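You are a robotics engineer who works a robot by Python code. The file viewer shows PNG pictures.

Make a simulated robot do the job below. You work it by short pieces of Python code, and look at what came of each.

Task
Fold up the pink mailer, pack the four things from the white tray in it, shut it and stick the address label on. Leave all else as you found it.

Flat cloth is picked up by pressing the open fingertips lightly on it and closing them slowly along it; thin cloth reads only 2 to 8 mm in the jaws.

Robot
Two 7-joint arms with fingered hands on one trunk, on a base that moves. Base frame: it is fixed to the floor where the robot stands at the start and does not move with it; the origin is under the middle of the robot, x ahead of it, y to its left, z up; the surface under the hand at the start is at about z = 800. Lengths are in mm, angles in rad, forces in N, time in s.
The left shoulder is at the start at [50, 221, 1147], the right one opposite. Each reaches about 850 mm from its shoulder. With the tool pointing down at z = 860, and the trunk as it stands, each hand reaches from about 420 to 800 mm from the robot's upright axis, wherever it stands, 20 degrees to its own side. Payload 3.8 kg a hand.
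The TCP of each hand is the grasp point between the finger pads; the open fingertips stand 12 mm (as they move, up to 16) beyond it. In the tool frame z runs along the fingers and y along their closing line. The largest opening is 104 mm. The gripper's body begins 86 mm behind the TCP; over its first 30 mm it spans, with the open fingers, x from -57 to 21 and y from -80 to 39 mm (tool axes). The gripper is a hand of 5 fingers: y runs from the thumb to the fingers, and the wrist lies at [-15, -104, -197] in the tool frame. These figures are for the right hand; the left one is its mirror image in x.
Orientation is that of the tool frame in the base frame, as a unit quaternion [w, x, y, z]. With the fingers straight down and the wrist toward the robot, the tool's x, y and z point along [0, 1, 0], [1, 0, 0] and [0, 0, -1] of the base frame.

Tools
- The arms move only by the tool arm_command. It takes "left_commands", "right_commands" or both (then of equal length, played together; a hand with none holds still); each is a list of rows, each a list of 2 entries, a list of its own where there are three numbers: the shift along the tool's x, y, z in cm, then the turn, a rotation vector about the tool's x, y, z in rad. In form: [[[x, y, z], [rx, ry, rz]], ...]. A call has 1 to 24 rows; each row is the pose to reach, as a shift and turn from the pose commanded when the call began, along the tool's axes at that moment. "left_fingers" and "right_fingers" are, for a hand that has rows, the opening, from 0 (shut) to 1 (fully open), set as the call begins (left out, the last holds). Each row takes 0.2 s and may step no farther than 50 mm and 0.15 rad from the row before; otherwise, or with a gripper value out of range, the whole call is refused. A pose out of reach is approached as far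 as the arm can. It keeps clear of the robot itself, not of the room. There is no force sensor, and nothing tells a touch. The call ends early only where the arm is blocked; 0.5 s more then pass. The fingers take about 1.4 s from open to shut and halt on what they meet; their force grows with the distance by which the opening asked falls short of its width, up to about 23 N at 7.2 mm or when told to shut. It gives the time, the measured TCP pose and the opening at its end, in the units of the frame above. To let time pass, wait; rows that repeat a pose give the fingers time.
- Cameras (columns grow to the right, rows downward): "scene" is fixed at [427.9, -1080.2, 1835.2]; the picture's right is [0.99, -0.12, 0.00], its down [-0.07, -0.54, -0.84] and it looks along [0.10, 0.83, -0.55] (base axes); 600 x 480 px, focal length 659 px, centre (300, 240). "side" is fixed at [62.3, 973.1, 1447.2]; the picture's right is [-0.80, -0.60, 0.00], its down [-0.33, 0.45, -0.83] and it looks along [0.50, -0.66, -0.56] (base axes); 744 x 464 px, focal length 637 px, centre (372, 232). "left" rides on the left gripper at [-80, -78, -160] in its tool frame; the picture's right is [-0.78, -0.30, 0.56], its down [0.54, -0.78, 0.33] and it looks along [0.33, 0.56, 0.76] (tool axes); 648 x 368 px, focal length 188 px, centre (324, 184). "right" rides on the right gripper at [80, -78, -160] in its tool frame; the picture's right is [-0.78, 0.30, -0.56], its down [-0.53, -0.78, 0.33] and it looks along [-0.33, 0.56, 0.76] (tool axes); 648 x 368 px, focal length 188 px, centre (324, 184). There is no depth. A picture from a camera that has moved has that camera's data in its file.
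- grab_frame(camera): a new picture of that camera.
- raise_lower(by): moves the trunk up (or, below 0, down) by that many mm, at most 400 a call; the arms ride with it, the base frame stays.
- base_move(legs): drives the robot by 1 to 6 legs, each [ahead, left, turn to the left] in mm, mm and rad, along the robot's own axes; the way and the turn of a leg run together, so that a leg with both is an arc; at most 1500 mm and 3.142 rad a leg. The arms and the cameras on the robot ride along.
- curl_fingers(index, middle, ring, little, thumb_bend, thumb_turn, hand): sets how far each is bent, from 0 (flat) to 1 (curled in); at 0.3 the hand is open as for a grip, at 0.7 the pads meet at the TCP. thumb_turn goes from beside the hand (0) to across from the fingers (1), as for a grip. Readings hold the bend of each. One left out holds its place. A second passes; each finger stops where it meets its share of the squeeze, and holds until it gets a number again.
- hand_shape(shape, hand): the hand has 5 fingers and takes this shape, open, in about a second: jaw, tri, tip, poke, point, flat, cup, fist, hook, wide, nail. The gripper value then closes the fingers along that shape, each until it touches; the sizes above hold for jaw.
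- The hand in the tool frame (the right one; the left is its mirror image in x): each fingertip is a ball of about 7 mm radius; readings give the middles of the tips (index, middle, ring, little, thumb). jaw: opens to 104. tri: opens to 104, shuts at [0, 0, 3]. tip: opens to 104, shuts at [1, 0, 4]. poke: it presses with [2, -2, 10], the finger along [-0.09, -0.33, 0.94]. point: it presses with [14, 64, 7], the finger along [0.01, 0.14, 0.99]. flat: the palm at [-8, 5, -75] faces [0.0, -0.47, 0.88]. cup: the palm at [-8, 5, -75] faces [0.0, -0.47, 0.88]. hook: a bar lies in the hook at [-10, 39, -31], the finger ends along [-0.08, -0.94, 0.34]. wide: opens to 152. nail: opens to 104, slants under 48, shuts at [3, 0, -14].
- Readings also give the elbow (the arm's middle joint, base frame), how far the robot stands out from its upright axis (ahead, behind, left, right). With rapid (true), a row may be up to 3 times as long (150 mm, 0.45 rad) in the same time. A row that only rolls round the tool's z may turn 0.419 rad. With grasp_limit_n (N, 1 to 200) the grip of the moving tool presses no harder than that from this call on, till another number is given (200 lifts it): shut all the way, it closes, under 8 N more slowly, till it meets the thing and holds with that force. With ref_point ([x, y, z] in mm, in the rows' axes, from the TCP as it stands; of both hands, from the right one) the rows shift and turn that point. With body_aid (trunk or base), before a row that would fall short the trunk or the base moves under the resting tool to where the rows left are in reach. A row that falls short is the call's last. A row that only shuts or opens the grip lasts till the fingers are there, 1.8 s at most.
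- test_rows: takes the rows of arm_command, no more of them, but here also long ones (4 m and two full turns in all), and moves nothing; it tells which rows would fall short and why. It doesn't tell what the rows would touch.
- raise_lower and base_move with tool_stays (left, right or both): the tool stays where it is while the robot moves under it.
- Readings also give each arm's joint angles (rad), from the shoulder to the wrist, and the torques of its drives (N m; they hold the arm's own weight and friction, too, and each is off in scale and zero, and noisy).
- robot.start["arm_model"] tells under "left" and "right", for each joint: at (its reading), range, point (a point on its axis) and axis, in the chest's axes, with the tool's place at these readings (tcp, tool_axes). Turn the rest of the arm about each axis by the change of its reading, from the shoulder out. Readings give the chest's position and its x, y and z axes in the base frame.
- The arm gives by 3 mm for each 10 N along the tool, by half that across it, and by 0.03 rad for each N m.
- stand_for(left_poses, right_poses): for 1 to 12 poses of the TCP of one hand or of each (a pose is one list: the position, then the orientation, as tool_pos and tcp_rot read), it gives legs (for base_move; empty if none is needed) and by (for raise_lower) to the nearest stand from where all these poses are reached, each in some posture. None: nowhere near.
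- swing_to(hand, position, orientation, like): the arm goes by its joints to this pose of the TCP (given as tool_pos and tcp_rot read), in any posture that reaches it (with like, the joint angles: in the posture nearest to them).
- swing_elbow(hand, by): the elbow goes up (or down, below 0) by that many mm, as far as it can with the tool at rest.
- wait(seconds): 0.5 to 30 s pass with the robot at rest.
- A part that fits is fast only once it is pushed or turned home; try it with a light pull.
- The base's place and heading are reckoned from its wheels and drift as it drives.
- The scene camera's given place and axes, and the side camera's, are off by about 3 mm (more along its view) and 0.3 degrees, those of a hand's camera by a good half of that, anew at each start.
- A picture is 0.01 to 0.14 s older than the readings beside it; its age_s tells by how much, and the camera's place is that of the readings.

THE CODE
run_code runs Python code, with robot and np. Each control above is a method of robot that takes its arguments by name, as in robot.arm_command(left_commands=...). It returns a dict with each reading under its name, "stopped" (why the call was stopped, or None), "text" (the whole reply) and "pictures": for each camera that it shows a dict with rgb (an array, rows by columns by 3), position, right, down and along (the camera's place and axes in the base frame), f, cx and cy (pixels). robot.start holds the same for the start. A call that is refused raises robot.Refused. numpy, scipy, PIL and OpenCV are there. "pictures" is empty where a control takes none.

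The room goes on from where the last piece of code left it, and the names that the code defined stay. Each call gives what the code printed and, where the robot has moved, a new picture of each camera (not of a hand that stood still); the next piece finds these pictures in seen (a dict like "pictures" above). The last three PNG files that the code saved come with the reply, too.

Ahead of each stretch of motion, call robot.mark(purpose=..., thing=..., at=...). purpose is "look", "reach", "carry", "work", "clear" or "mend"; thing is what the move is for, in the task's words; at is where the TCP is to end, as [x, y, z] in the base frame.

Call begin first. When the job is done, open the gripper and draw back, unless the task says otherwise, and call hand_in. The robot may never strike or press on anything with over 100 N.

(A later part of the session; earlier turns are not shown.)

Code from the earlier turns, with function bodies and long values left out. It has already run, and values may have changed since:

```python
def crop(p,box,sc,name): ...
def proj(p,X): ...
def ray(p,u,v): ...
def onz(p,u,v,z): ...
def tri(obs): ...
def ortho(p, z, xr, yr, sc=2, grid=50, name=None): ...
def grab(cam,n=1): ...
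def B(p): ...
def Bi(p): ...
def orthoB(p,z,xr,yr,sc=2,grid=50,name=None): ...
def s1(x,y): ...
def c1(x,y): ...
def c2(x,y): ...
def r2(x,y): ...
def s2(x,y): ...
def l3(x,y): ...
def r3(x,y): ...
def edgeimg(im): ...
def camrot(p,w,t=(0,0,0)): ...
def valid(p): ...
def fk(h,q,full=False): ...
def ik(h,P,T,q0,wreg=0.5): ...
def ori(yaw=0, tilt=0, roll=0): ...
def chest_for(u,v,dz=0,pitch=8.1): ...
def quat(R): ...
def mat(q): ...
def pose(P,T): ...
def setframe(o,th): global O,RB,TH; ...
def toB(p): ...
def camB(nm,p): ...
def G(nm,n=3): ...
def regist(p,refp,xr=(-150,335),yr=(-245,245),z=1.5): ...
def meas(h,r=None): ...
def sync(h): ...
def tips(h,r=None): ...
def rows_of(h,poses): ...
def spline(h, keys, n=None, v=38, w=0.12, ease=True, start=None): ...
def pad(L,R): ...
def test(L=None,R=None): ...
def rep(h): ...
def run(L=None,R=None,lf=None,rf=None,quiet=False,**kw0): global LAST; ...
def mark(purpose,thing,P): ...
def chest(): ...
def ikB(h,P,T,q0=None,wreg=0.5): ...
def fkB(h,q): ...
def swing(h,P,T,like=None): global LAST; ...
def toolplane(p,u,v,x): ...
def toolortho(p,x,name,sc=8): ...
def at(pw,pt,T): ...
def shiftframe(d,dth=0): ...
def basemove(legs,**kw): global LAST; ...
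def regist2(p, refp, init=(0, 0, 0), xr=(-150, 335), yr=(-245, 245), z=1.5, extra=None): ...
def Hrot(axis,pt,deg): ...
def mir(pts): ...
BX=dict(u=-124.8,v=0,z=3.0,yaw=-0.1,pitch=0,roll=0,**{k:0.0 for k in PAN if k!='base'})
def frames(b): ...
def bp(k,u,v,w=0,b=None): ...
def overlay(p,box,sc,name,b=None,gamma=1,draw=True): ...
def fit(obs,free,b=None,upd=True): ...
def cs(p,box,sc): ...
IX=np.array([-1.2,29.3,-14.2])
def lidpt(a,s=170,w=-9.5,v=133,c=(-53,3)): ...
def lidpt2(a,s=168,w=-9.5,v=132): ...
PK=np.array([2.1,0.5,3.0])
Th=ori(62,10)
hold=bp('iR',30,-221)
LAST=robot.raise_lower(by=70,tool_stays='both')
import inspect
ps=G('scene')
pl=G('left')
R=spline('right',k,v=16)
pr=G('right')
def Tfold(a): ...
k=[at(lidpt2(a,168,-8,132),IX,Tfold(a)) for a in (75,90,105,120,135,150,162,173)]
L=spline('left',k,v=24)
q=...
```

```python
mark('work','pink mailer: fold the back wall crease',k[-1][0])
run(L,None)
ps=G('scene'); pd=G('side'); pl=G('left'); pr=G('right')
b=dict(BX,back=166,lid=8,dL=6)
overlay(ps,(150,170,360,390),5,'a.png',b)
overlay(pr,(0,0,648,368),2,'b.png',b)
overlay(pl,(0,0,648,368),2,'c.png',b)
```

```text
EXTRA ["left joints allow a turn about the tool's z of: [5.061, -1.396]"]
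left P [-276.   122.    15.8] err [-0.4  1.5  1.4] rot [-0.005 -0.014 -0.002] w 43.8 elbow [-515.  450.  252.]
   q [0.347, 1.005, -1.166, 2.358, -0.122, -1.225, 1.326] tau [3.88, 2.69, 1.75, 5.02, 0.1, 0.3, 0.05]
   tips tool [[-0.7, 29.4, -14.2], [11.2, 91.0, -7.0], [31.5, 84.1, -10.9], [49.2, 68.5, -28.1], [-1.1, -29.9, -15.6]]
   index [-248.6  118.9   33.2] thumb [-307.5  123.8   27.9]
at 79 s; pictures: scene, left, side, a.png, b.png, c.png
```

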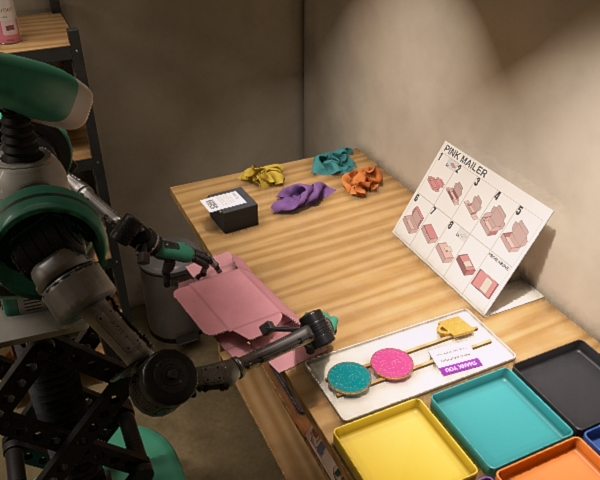

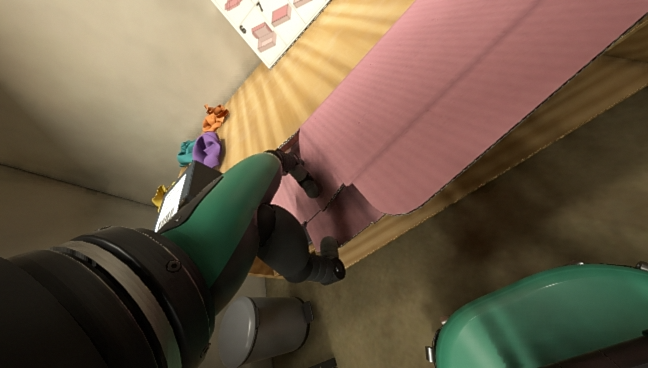

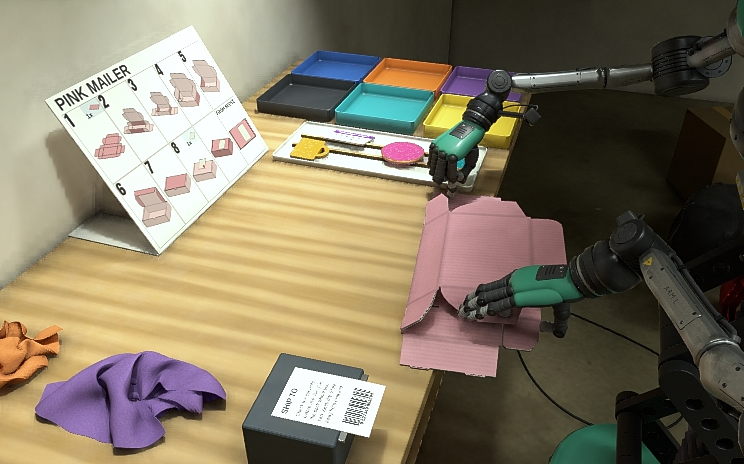

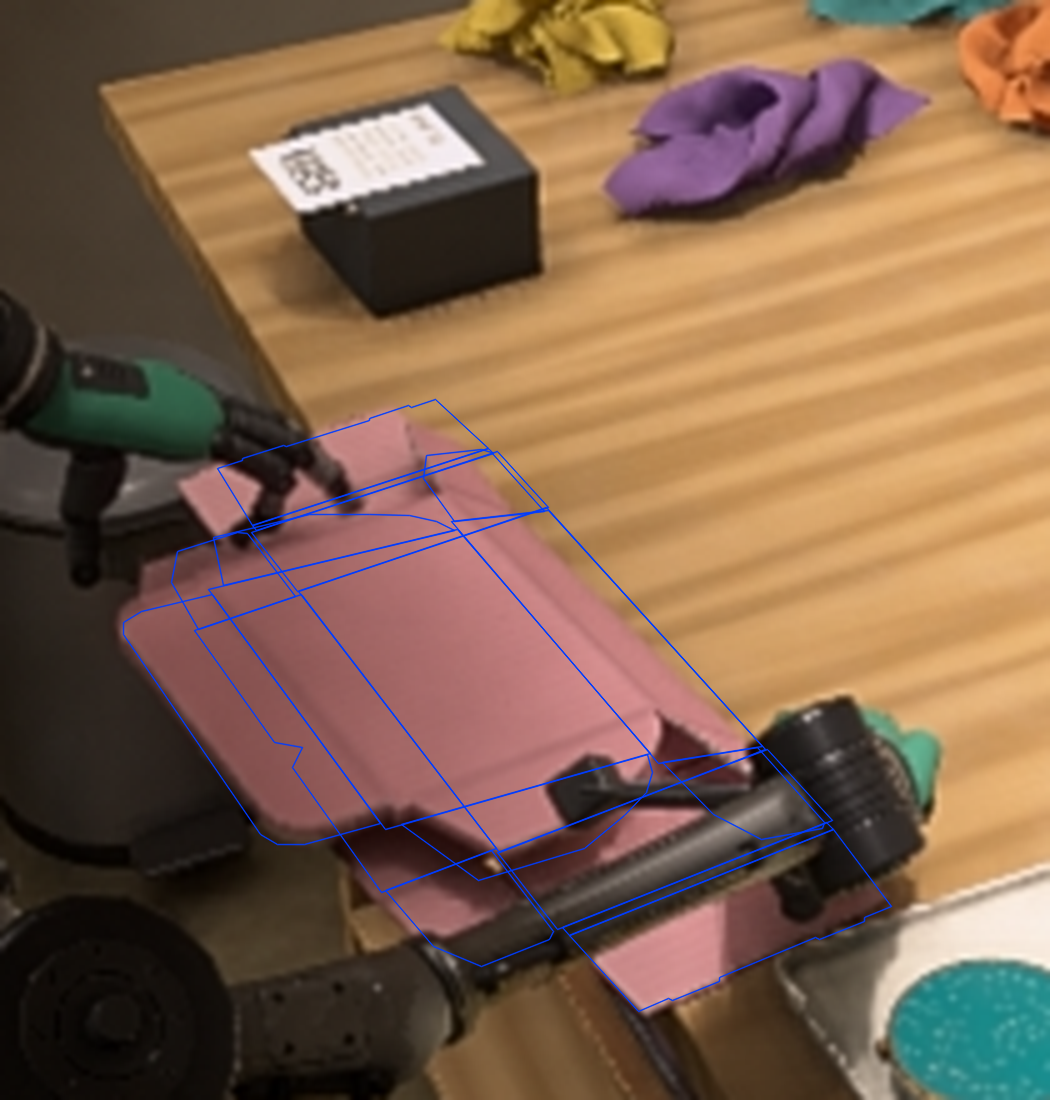

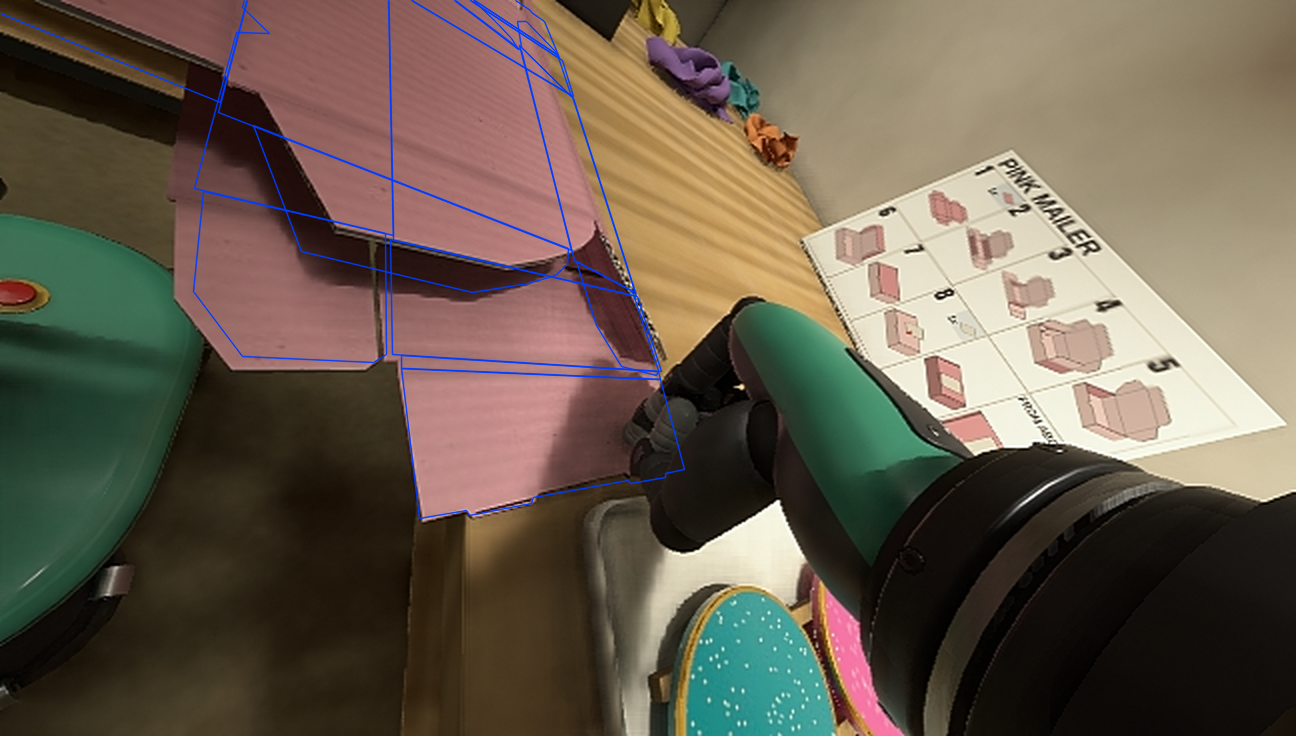

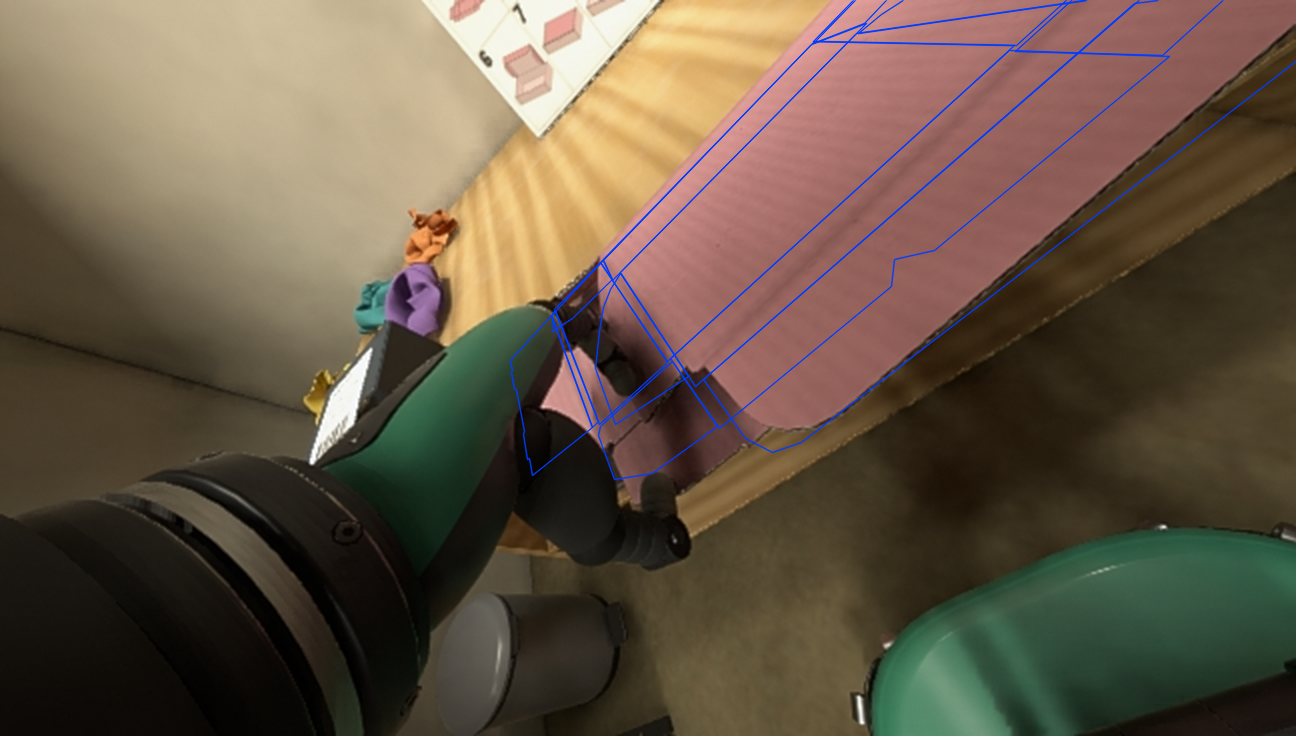

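```python
overlay(pd,(380,170,600,390),5,'a.png',draw=False)
overlay(pr,(60,0,400,290),4,'b.png',draw=False,gamma=0.8)
```

```text
at 79 s; pictures: a.png, b.png
```

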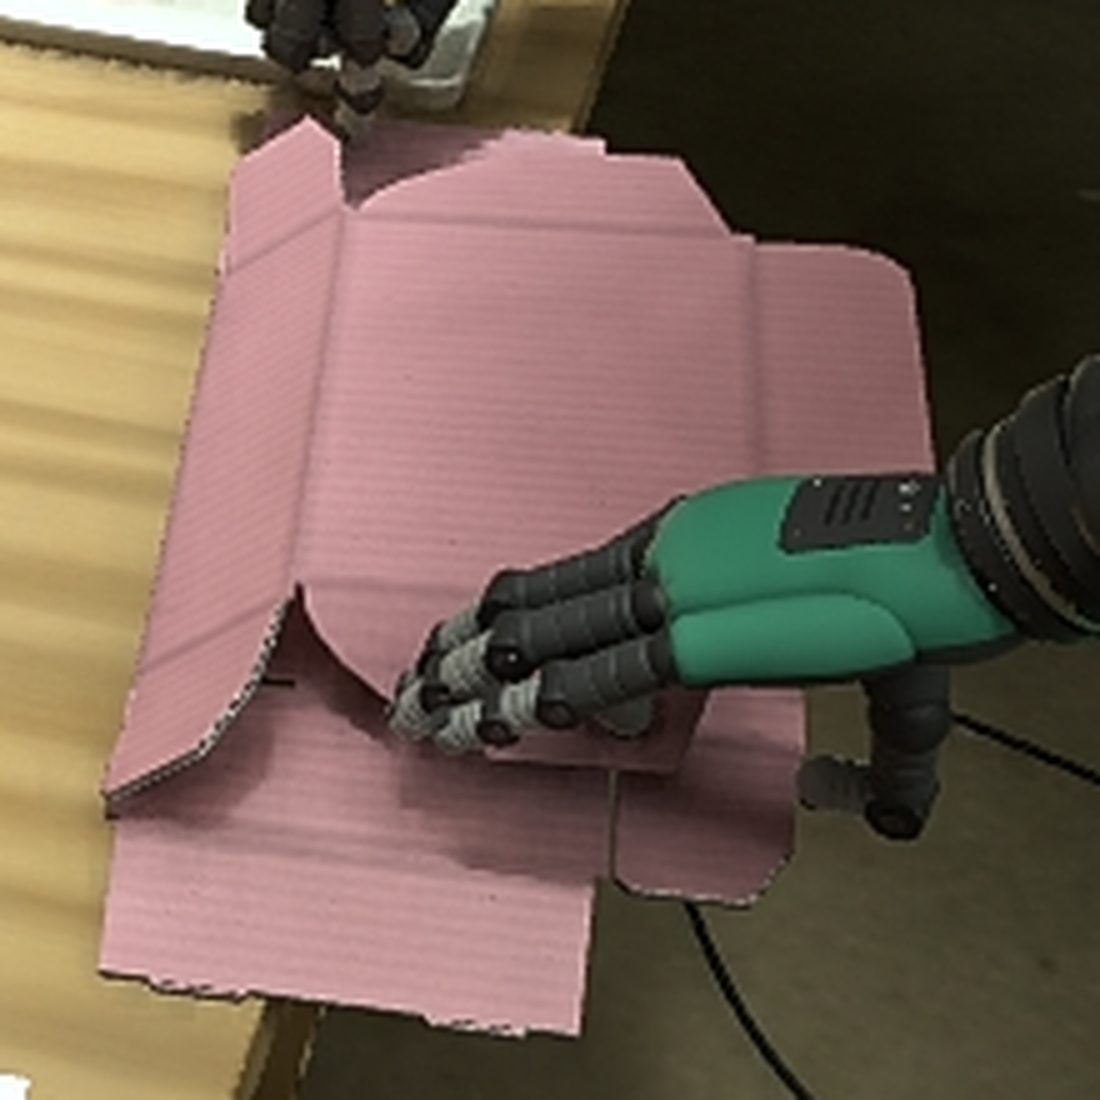

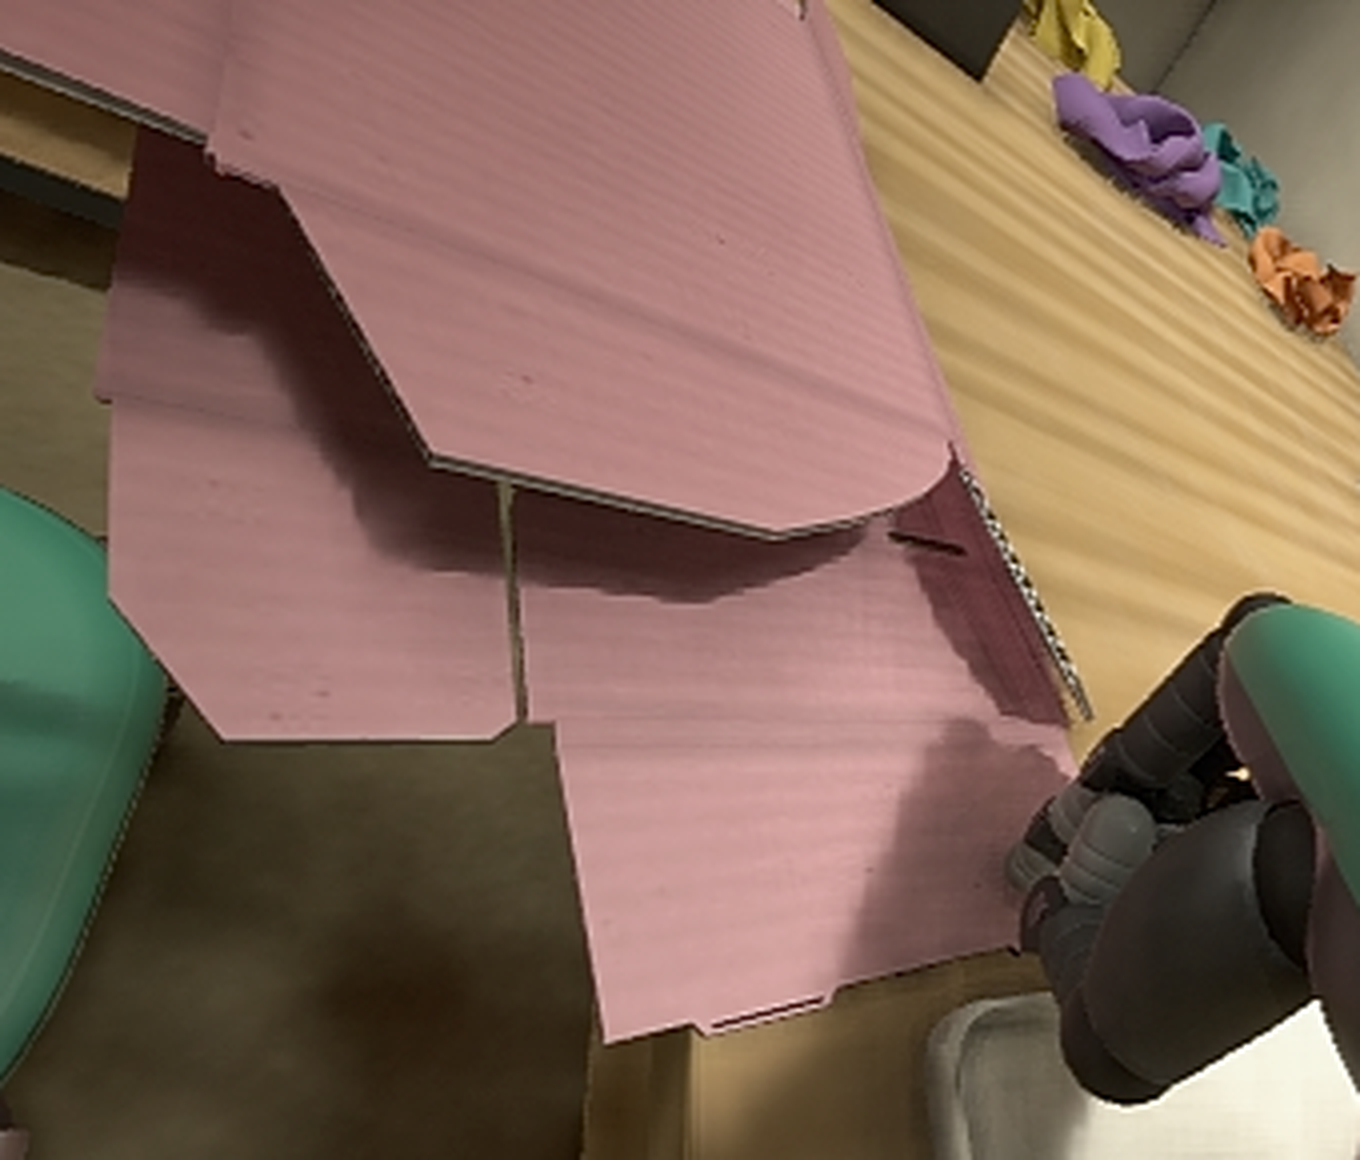

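```python
c1=cs(pd,(380,170),5); c2=cs(pr,(60,0),4)
obs=[c1(100,970,'iL',66,240),c1(580,1033,'iL',-66,240),c1(750,903,'eFL',-113,180),c1(795,852,'eFL',-126,157),
 c1(298,585,'back',131,108),c1(350,208,'back',131,-108),c1(752,237,'lid',270,-105),c1(682,158,'dR',247,-155),c1(308,116,'eBR',113,-180),c1(676,770,'dL',247,155),c1(200,750,'eBL',113,180),
 c2(607,1043,'iR',-66,-240),c2(224,740,'eFR',-113,-180),c2(108,598,'eFR',-126,-157),c2(97,400,'front',-131,-113),c2(432,465,'dR',247,-155),c2(778,538,'dR',193,-155),c2(217,170,'lid',270,-105),c2(953,452,'back',131,-108)]
b=fit(obs,['u','v','yaw','back','lid','dL','front'],dict(BX,back=150,lid=28,dL=8))
overlay(pd,(380,170,600,390),5,'a.png'); overlay(ps,(150,170,360,390),5,'b.png')
```

```text
{'u': -153.0, 'v': -6.0, 'yaw': 8.9, 'back': 140.6, 'lid': 36.4, 'dL': 27.5, 'front': 0.4} res [-0.9, 0.7, -0.9, 1.0, -0.5, 0.3, -0.7, 0.5, -1.4, 0.9, -0.2, 1.3, -1.1, 0.6, -0.6, 1.0, 3.5, 4.1, 0.1, 0.0, 3.3, 4.2, 0.1, 2.6, -0.3, 0.3, -0.0, 2.8, -1.1, -2.2, -0.2, -0.6, -0.2, 0.2, 2.4, -0.3, 1.6, 0.2]
at 79 s; pictures: a.png, b.png
```

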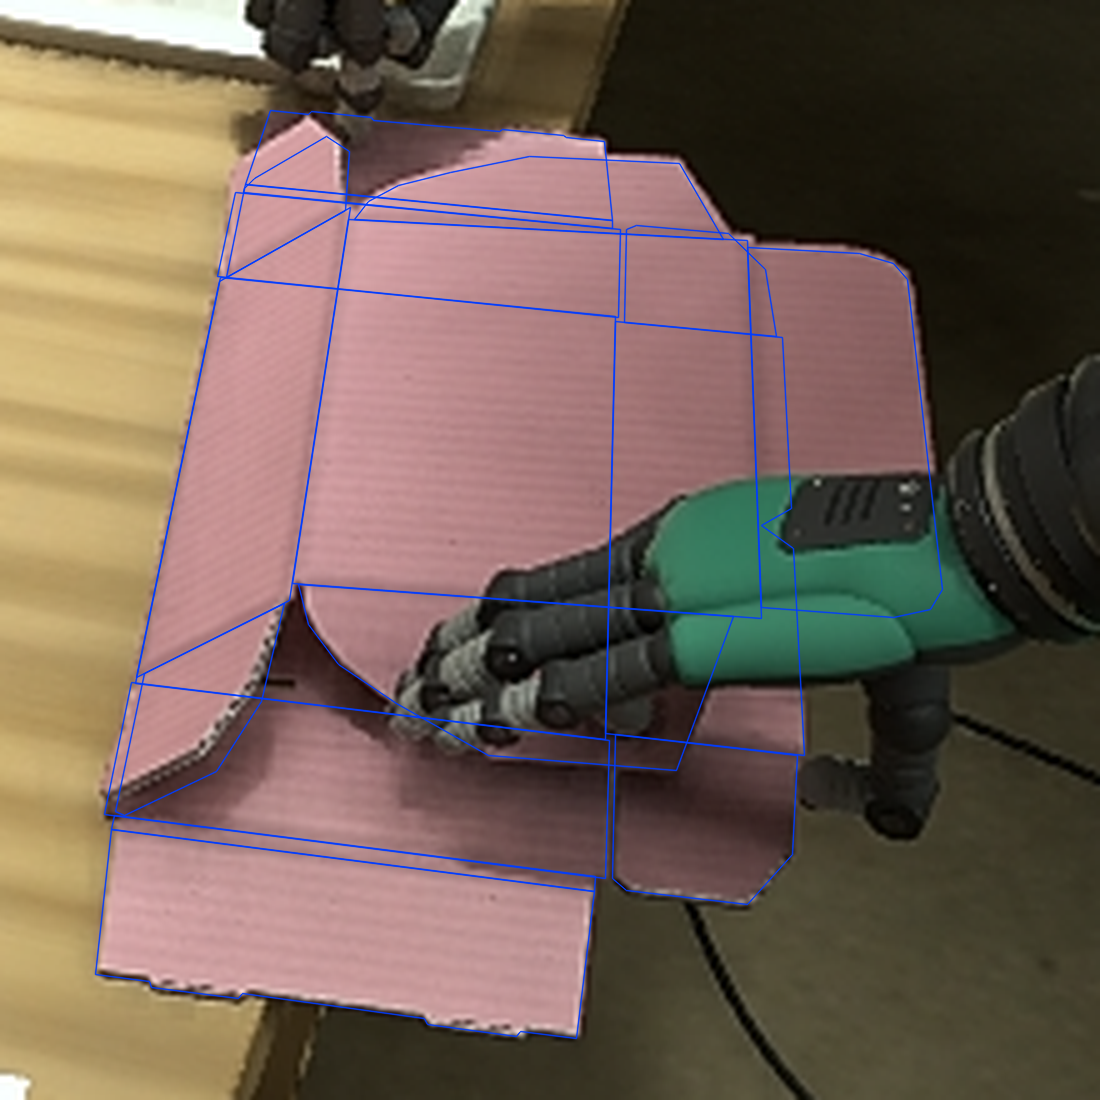

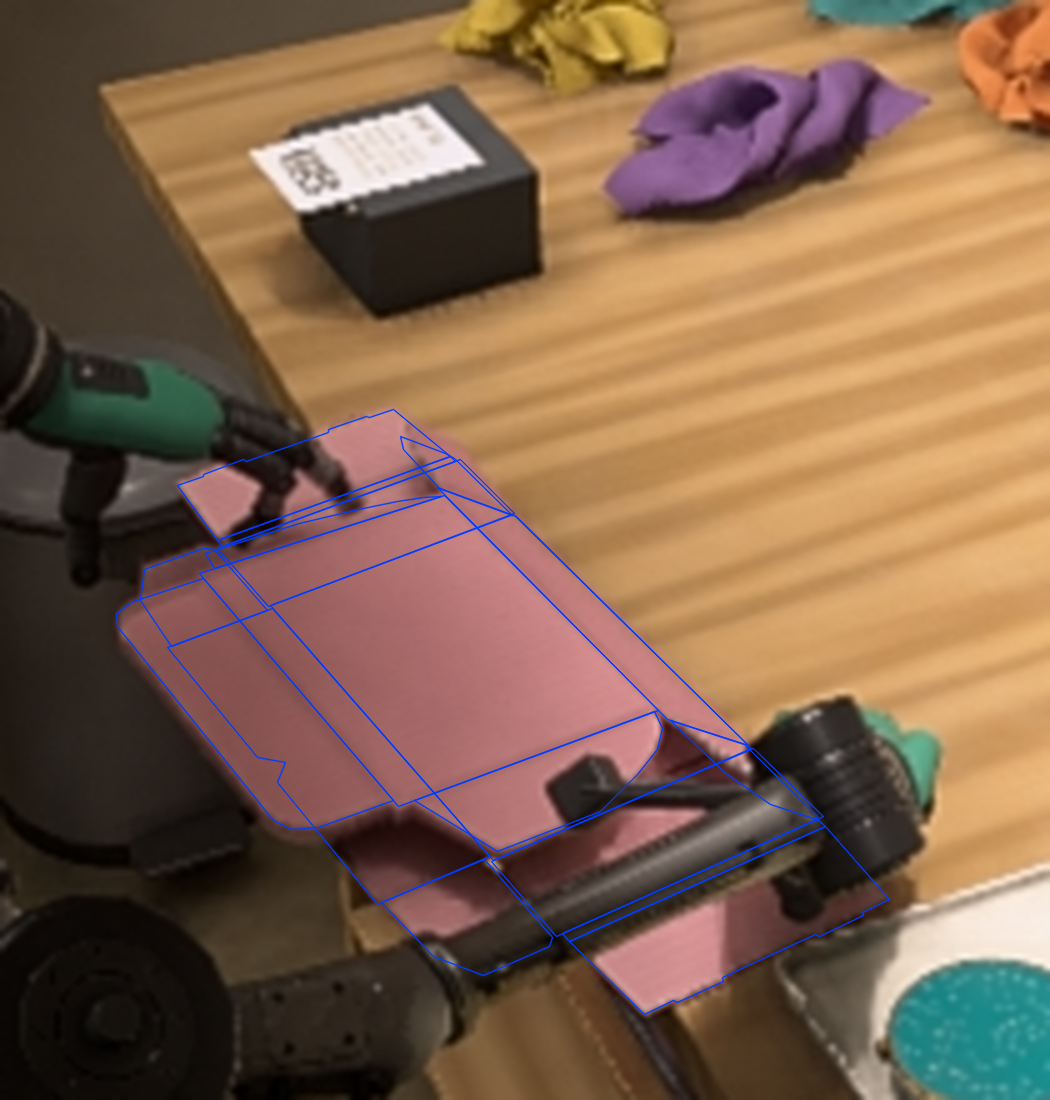

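```python
LAST=robot.wait(seconds=6)
pd2=G('side'); overlay(pd2,(380,170,600,390),5,'a.png')
print(tips('left')[0])
# path back: index-centre in box frame for given set of angles
def ipt(back,lid,dL,w=-8): return bp('dL',240,132,w,dict(BX,back=back,lid=lid,dL=dL))
for a in [(140,36,27),(130,24,18),(110,20,14),(90,17,12),(70,15,10),(55,14,10)]: print(a,np.round(ipt(*a),1))
```

```text
[-247.90314186  118.48496966   32.31932633]
(140, 36, 27) [-254.8  112.4   43.4]
(130, 24, 18) [-237.   115.7   95.3]
(110, 20, 14) [-190.7  122.9  142.7]
(90, 17, 12) [-131.8  132.   166.9]
(70, 15, 10) [-69.9 141.6 166.7]
(55, 14, 10) [-27.4 148.2 151.9]
at 85 s; pictures: scene, side, a.png
```

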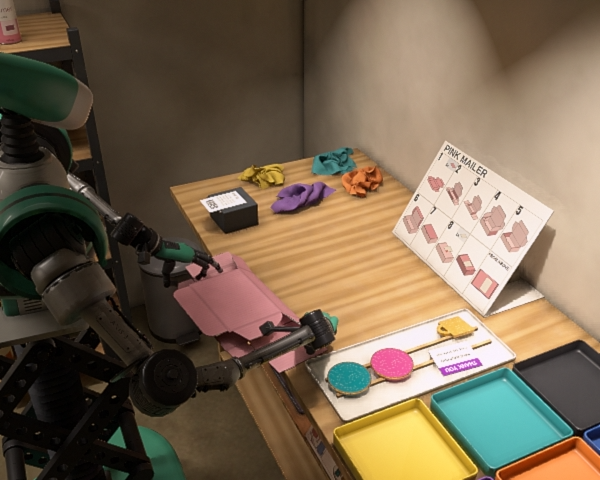

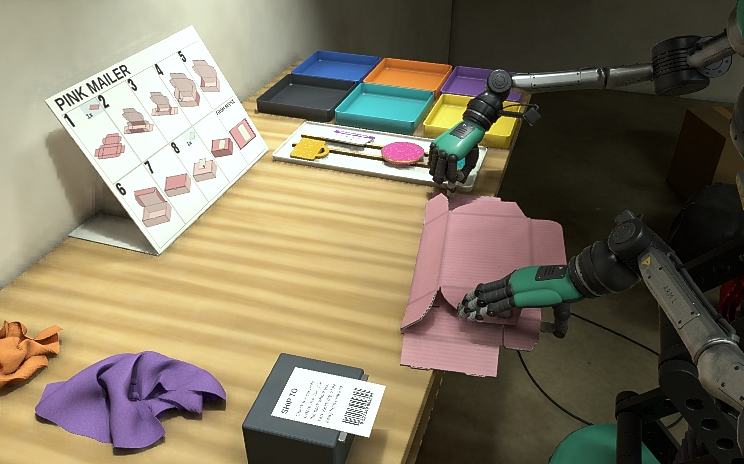

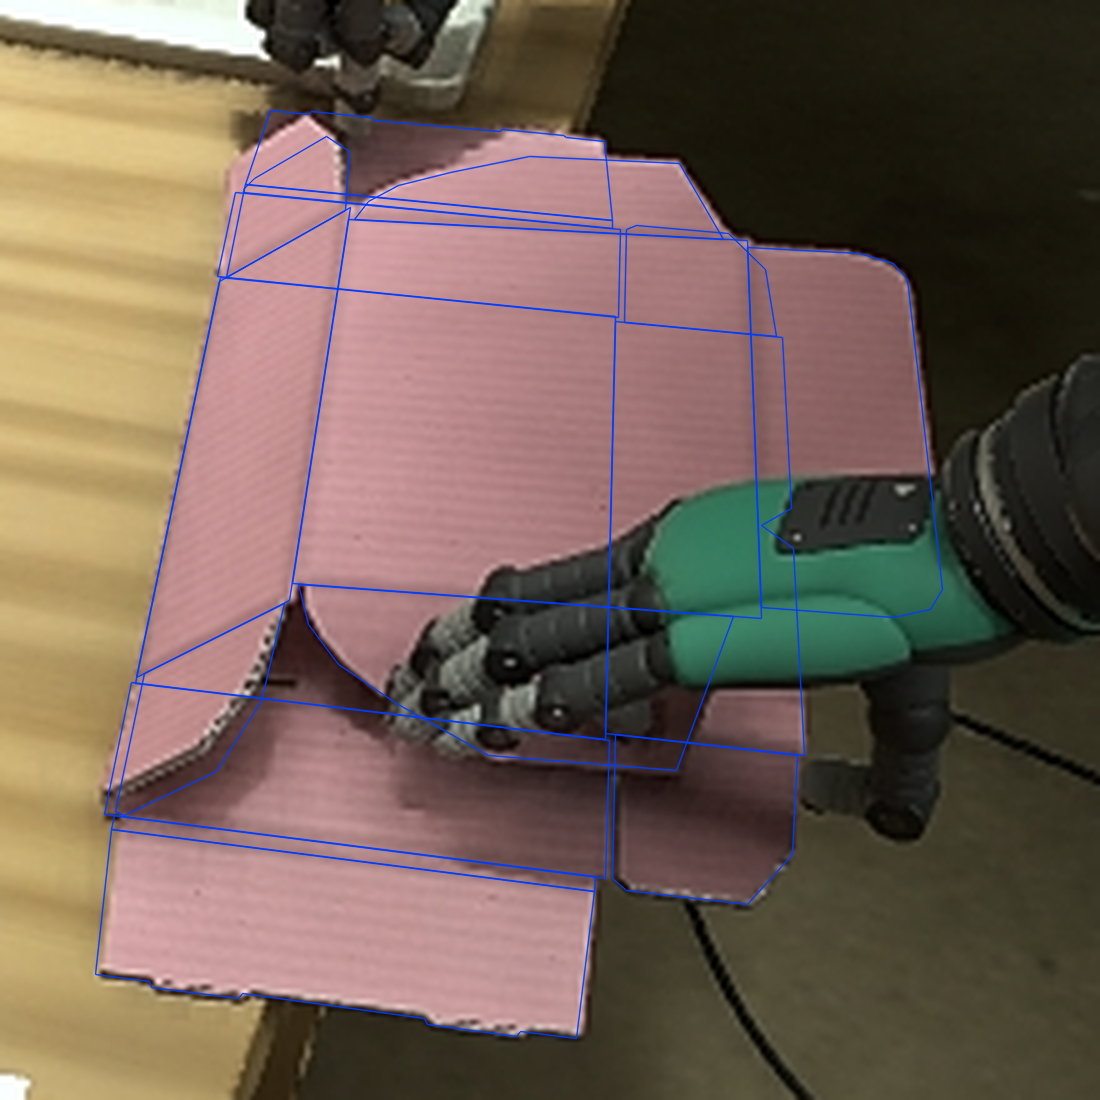

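```python
def ipt(back,lid,dL,w=-8,v=137,u=238): return bp('dL',u,v,w,dict(BX,back=back,lid=lid,dL=dL))
k=[at(ipt(*a),IX,ori(-5,t)) for a,t in [((134,26,20),0),((122,20,15),-6),((105,18,13),-9),((88,16,12),-10),((70,14,10),-10)]]
L=spline('left',k,v=26)
mark('clear','pink mailer: let the back wall spring back',k[-1][0])
run(L,None)
ps=G('scene'); pd=G('side'); pl=G('left'); pr=G('right')
b=dict(BX,back=70,lid=14,dL=10)
overlay(ps,(150,170,360,390),5,'a.png',b)
overlay(pr,(0,0,648,368),2,'b.png',b)
overlay(pl,(0,0,648,368),2,'c.png',b)
```

```text
EXTRA ["left joints allow a turn about the tool's z of: [2.443, -2.618]"]
left P [-101.3  151.3  158.3] err [-0.3  0.8  2.6] rot [-0.004 -0.    -0.01 ] w 43.6 elbow [-390.  402.  284.]
   q [0.939, 0.744, -0.873, 1.871, 0.808, -1.518, 0.744] tau [12.7, 1.75, 3.98, 3.38, -0.76, 0.59, 0.2]
   tips tool [[-0.7, 29.4, -14.2], [10.9, 89.1, -5.5], [31.5, 84.1, -10.9], [49.2, 68.5, -28.1], [-1.1, -29.9, -15.6]]
   index [-70.1 147.6 167.2] thumb [-128.   152.8  178.8]
at 88 s; pictures: scene, left, side, a.png, b.png, c.png
```

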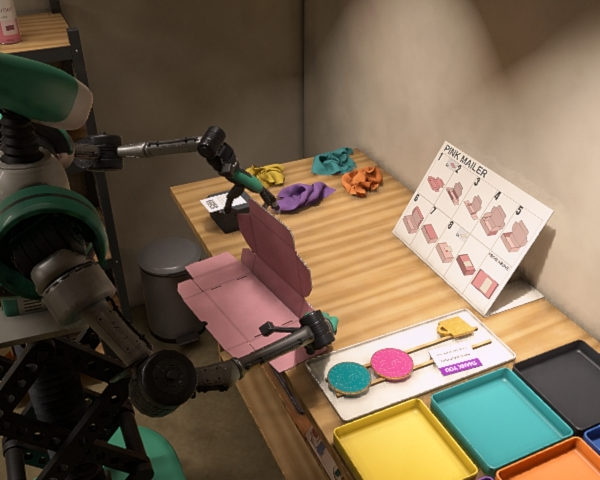

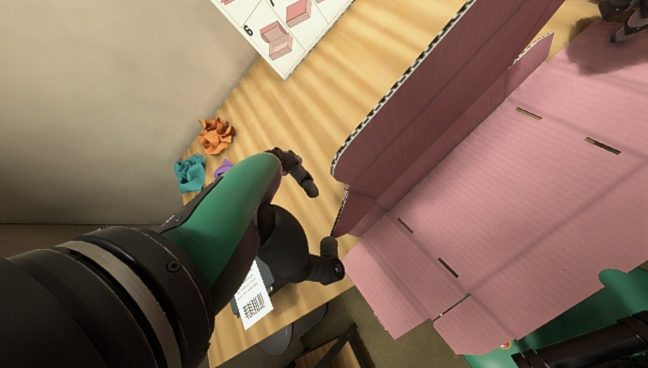

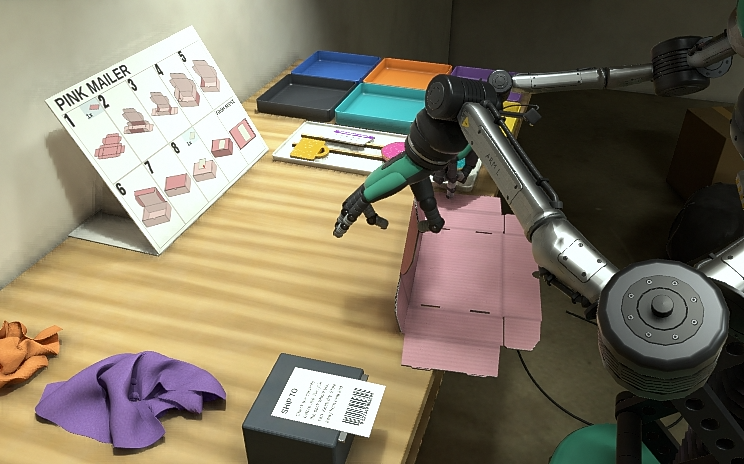

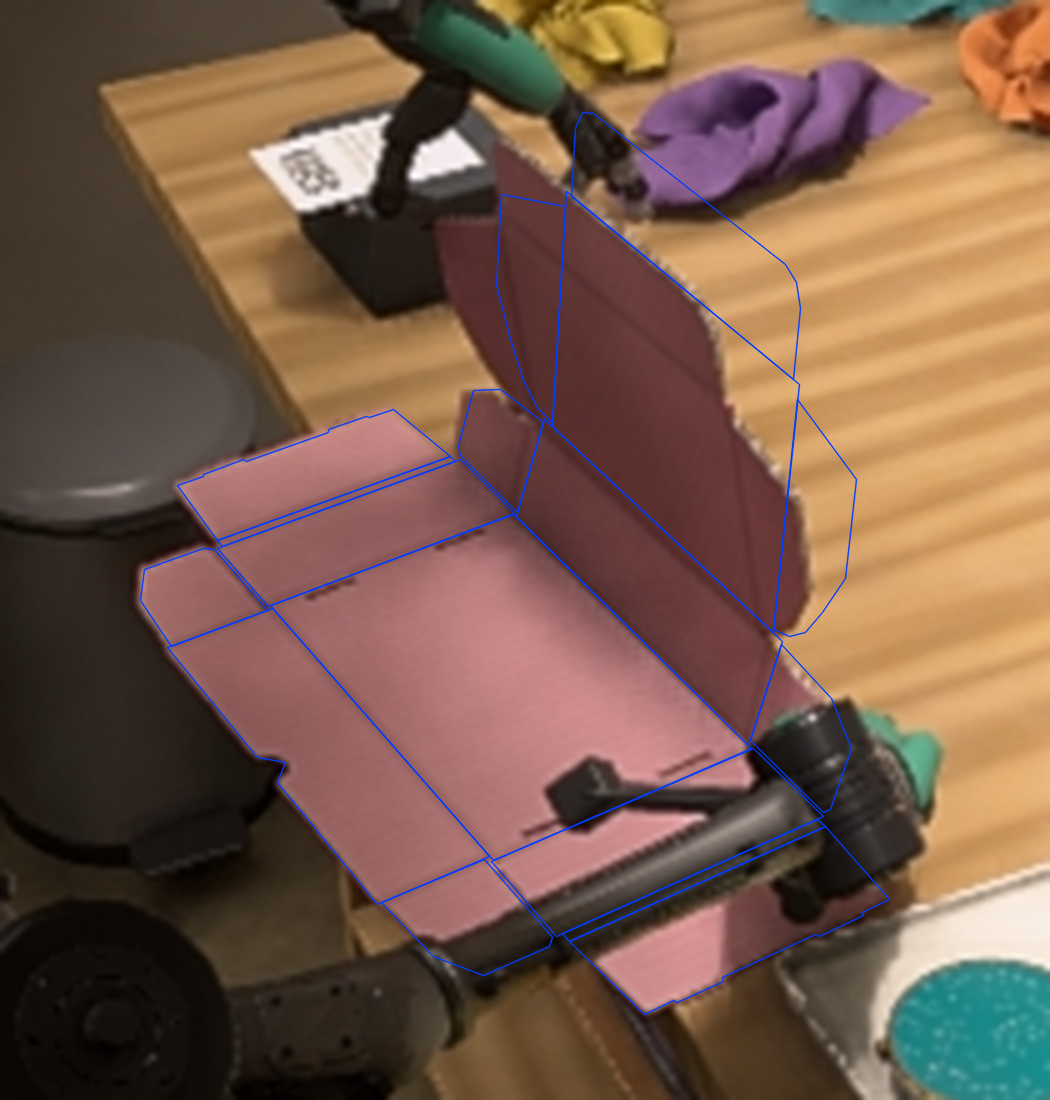

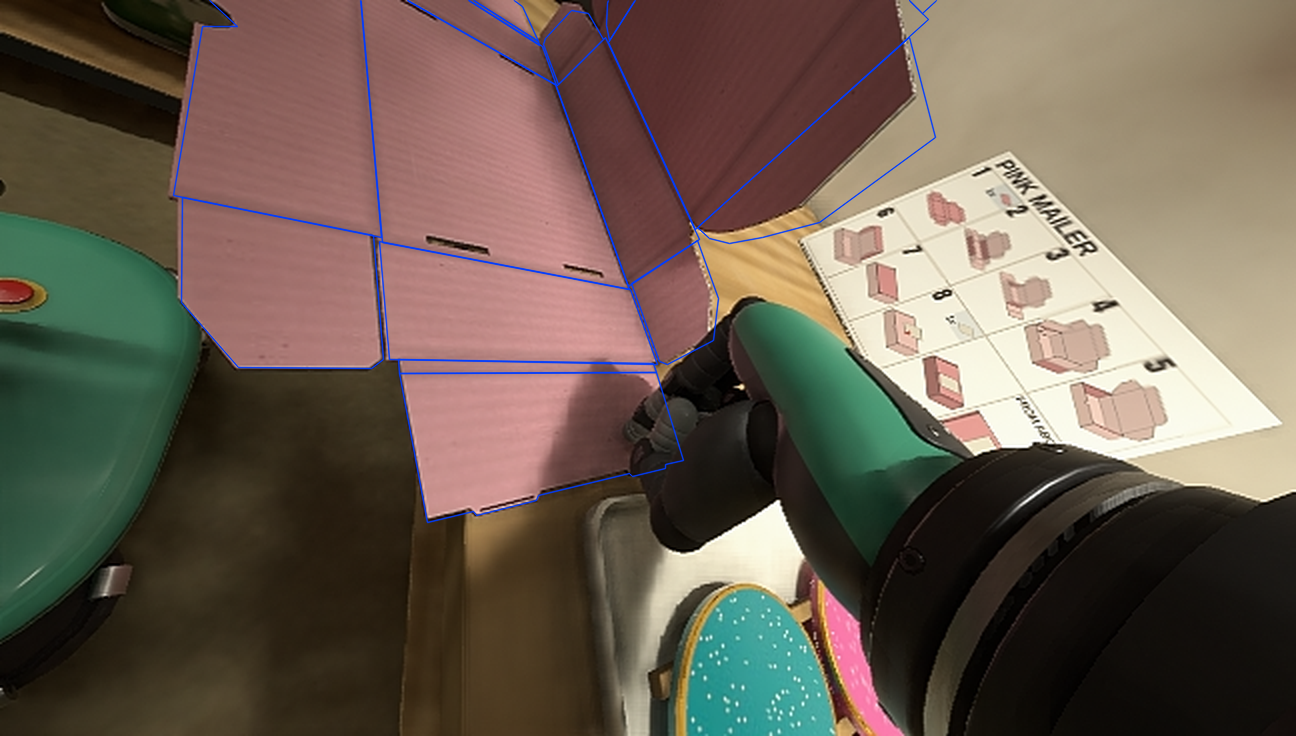

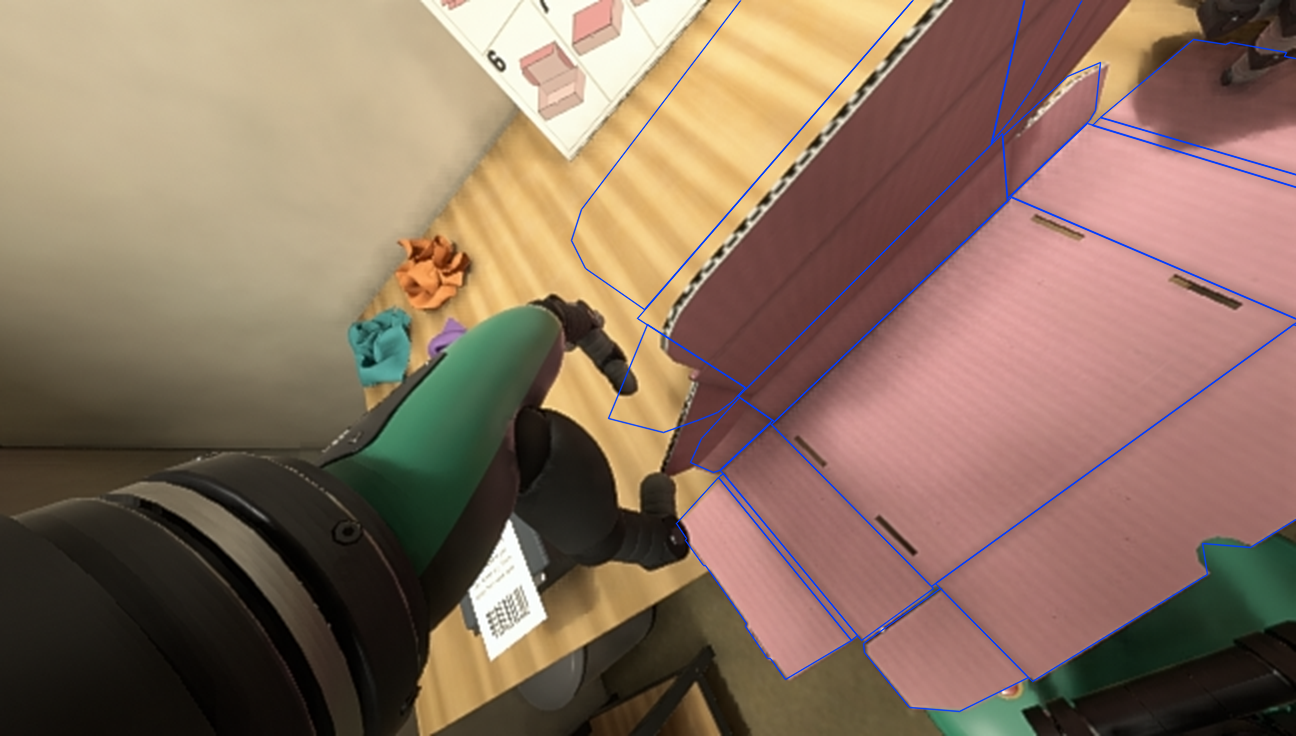

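```python
c1=cs(ps,(150,170),5); c2=cs(pr,(0,0),2); c3=cs(pl,(0,0),2)
obs=[c1(437,222,'dL',247,155),c1(465,392,'eBL',113,180),c1(803,505,'dR',247,-155),
 c2(914,96,'dR',247,-155),c2(808,205,'dR',193,-155),c2(692,228,'back',131,-108),c2(712,290,'eBR',126,-157),c2(570,4,'eBL',113,180),
 c3(665,472,'dL',247,155),c3(694,374,'lid',270,105),c3(1106,66,'eBR',113,-180),c3(787,678,'iL',-66,240),c3(1031,680,'front',-131,113),c2(428,521,'iR',-66,-240),c2(172,196,'front',-131,-113)]
b=fit(obs,['u','v','yaw','back','lid','dL','dR'],dict(BX,back=72,lid=24,dL=16))
overlay(ps,(150,170,360,390),5,'a.png'); overlay(pl,(0,0,648,368),2,'b.png')
```

```text
{'u': -153.0, 'v': -6.1, 'yaw': 8.9, 'back': 74.8, 'lid': 23.1, 'dL': 19.5, 'dR': 0.5} res [-0.6, -0.0, 0.6, -0.3, -1.6, -0.7, 2.2, 0.7, -2.5, 2.0, 0.8, 0.7, 1.7, 2.9, -0.8, 1.3, -2.6, 3.8, -2.0, 1.0, 0.9, -2.3, -1.1, 0.5, 0.6, 0.3, -0.5, 0.4, 0.6, -0.6]
at 88 s; pictures: a.png, b.png
```

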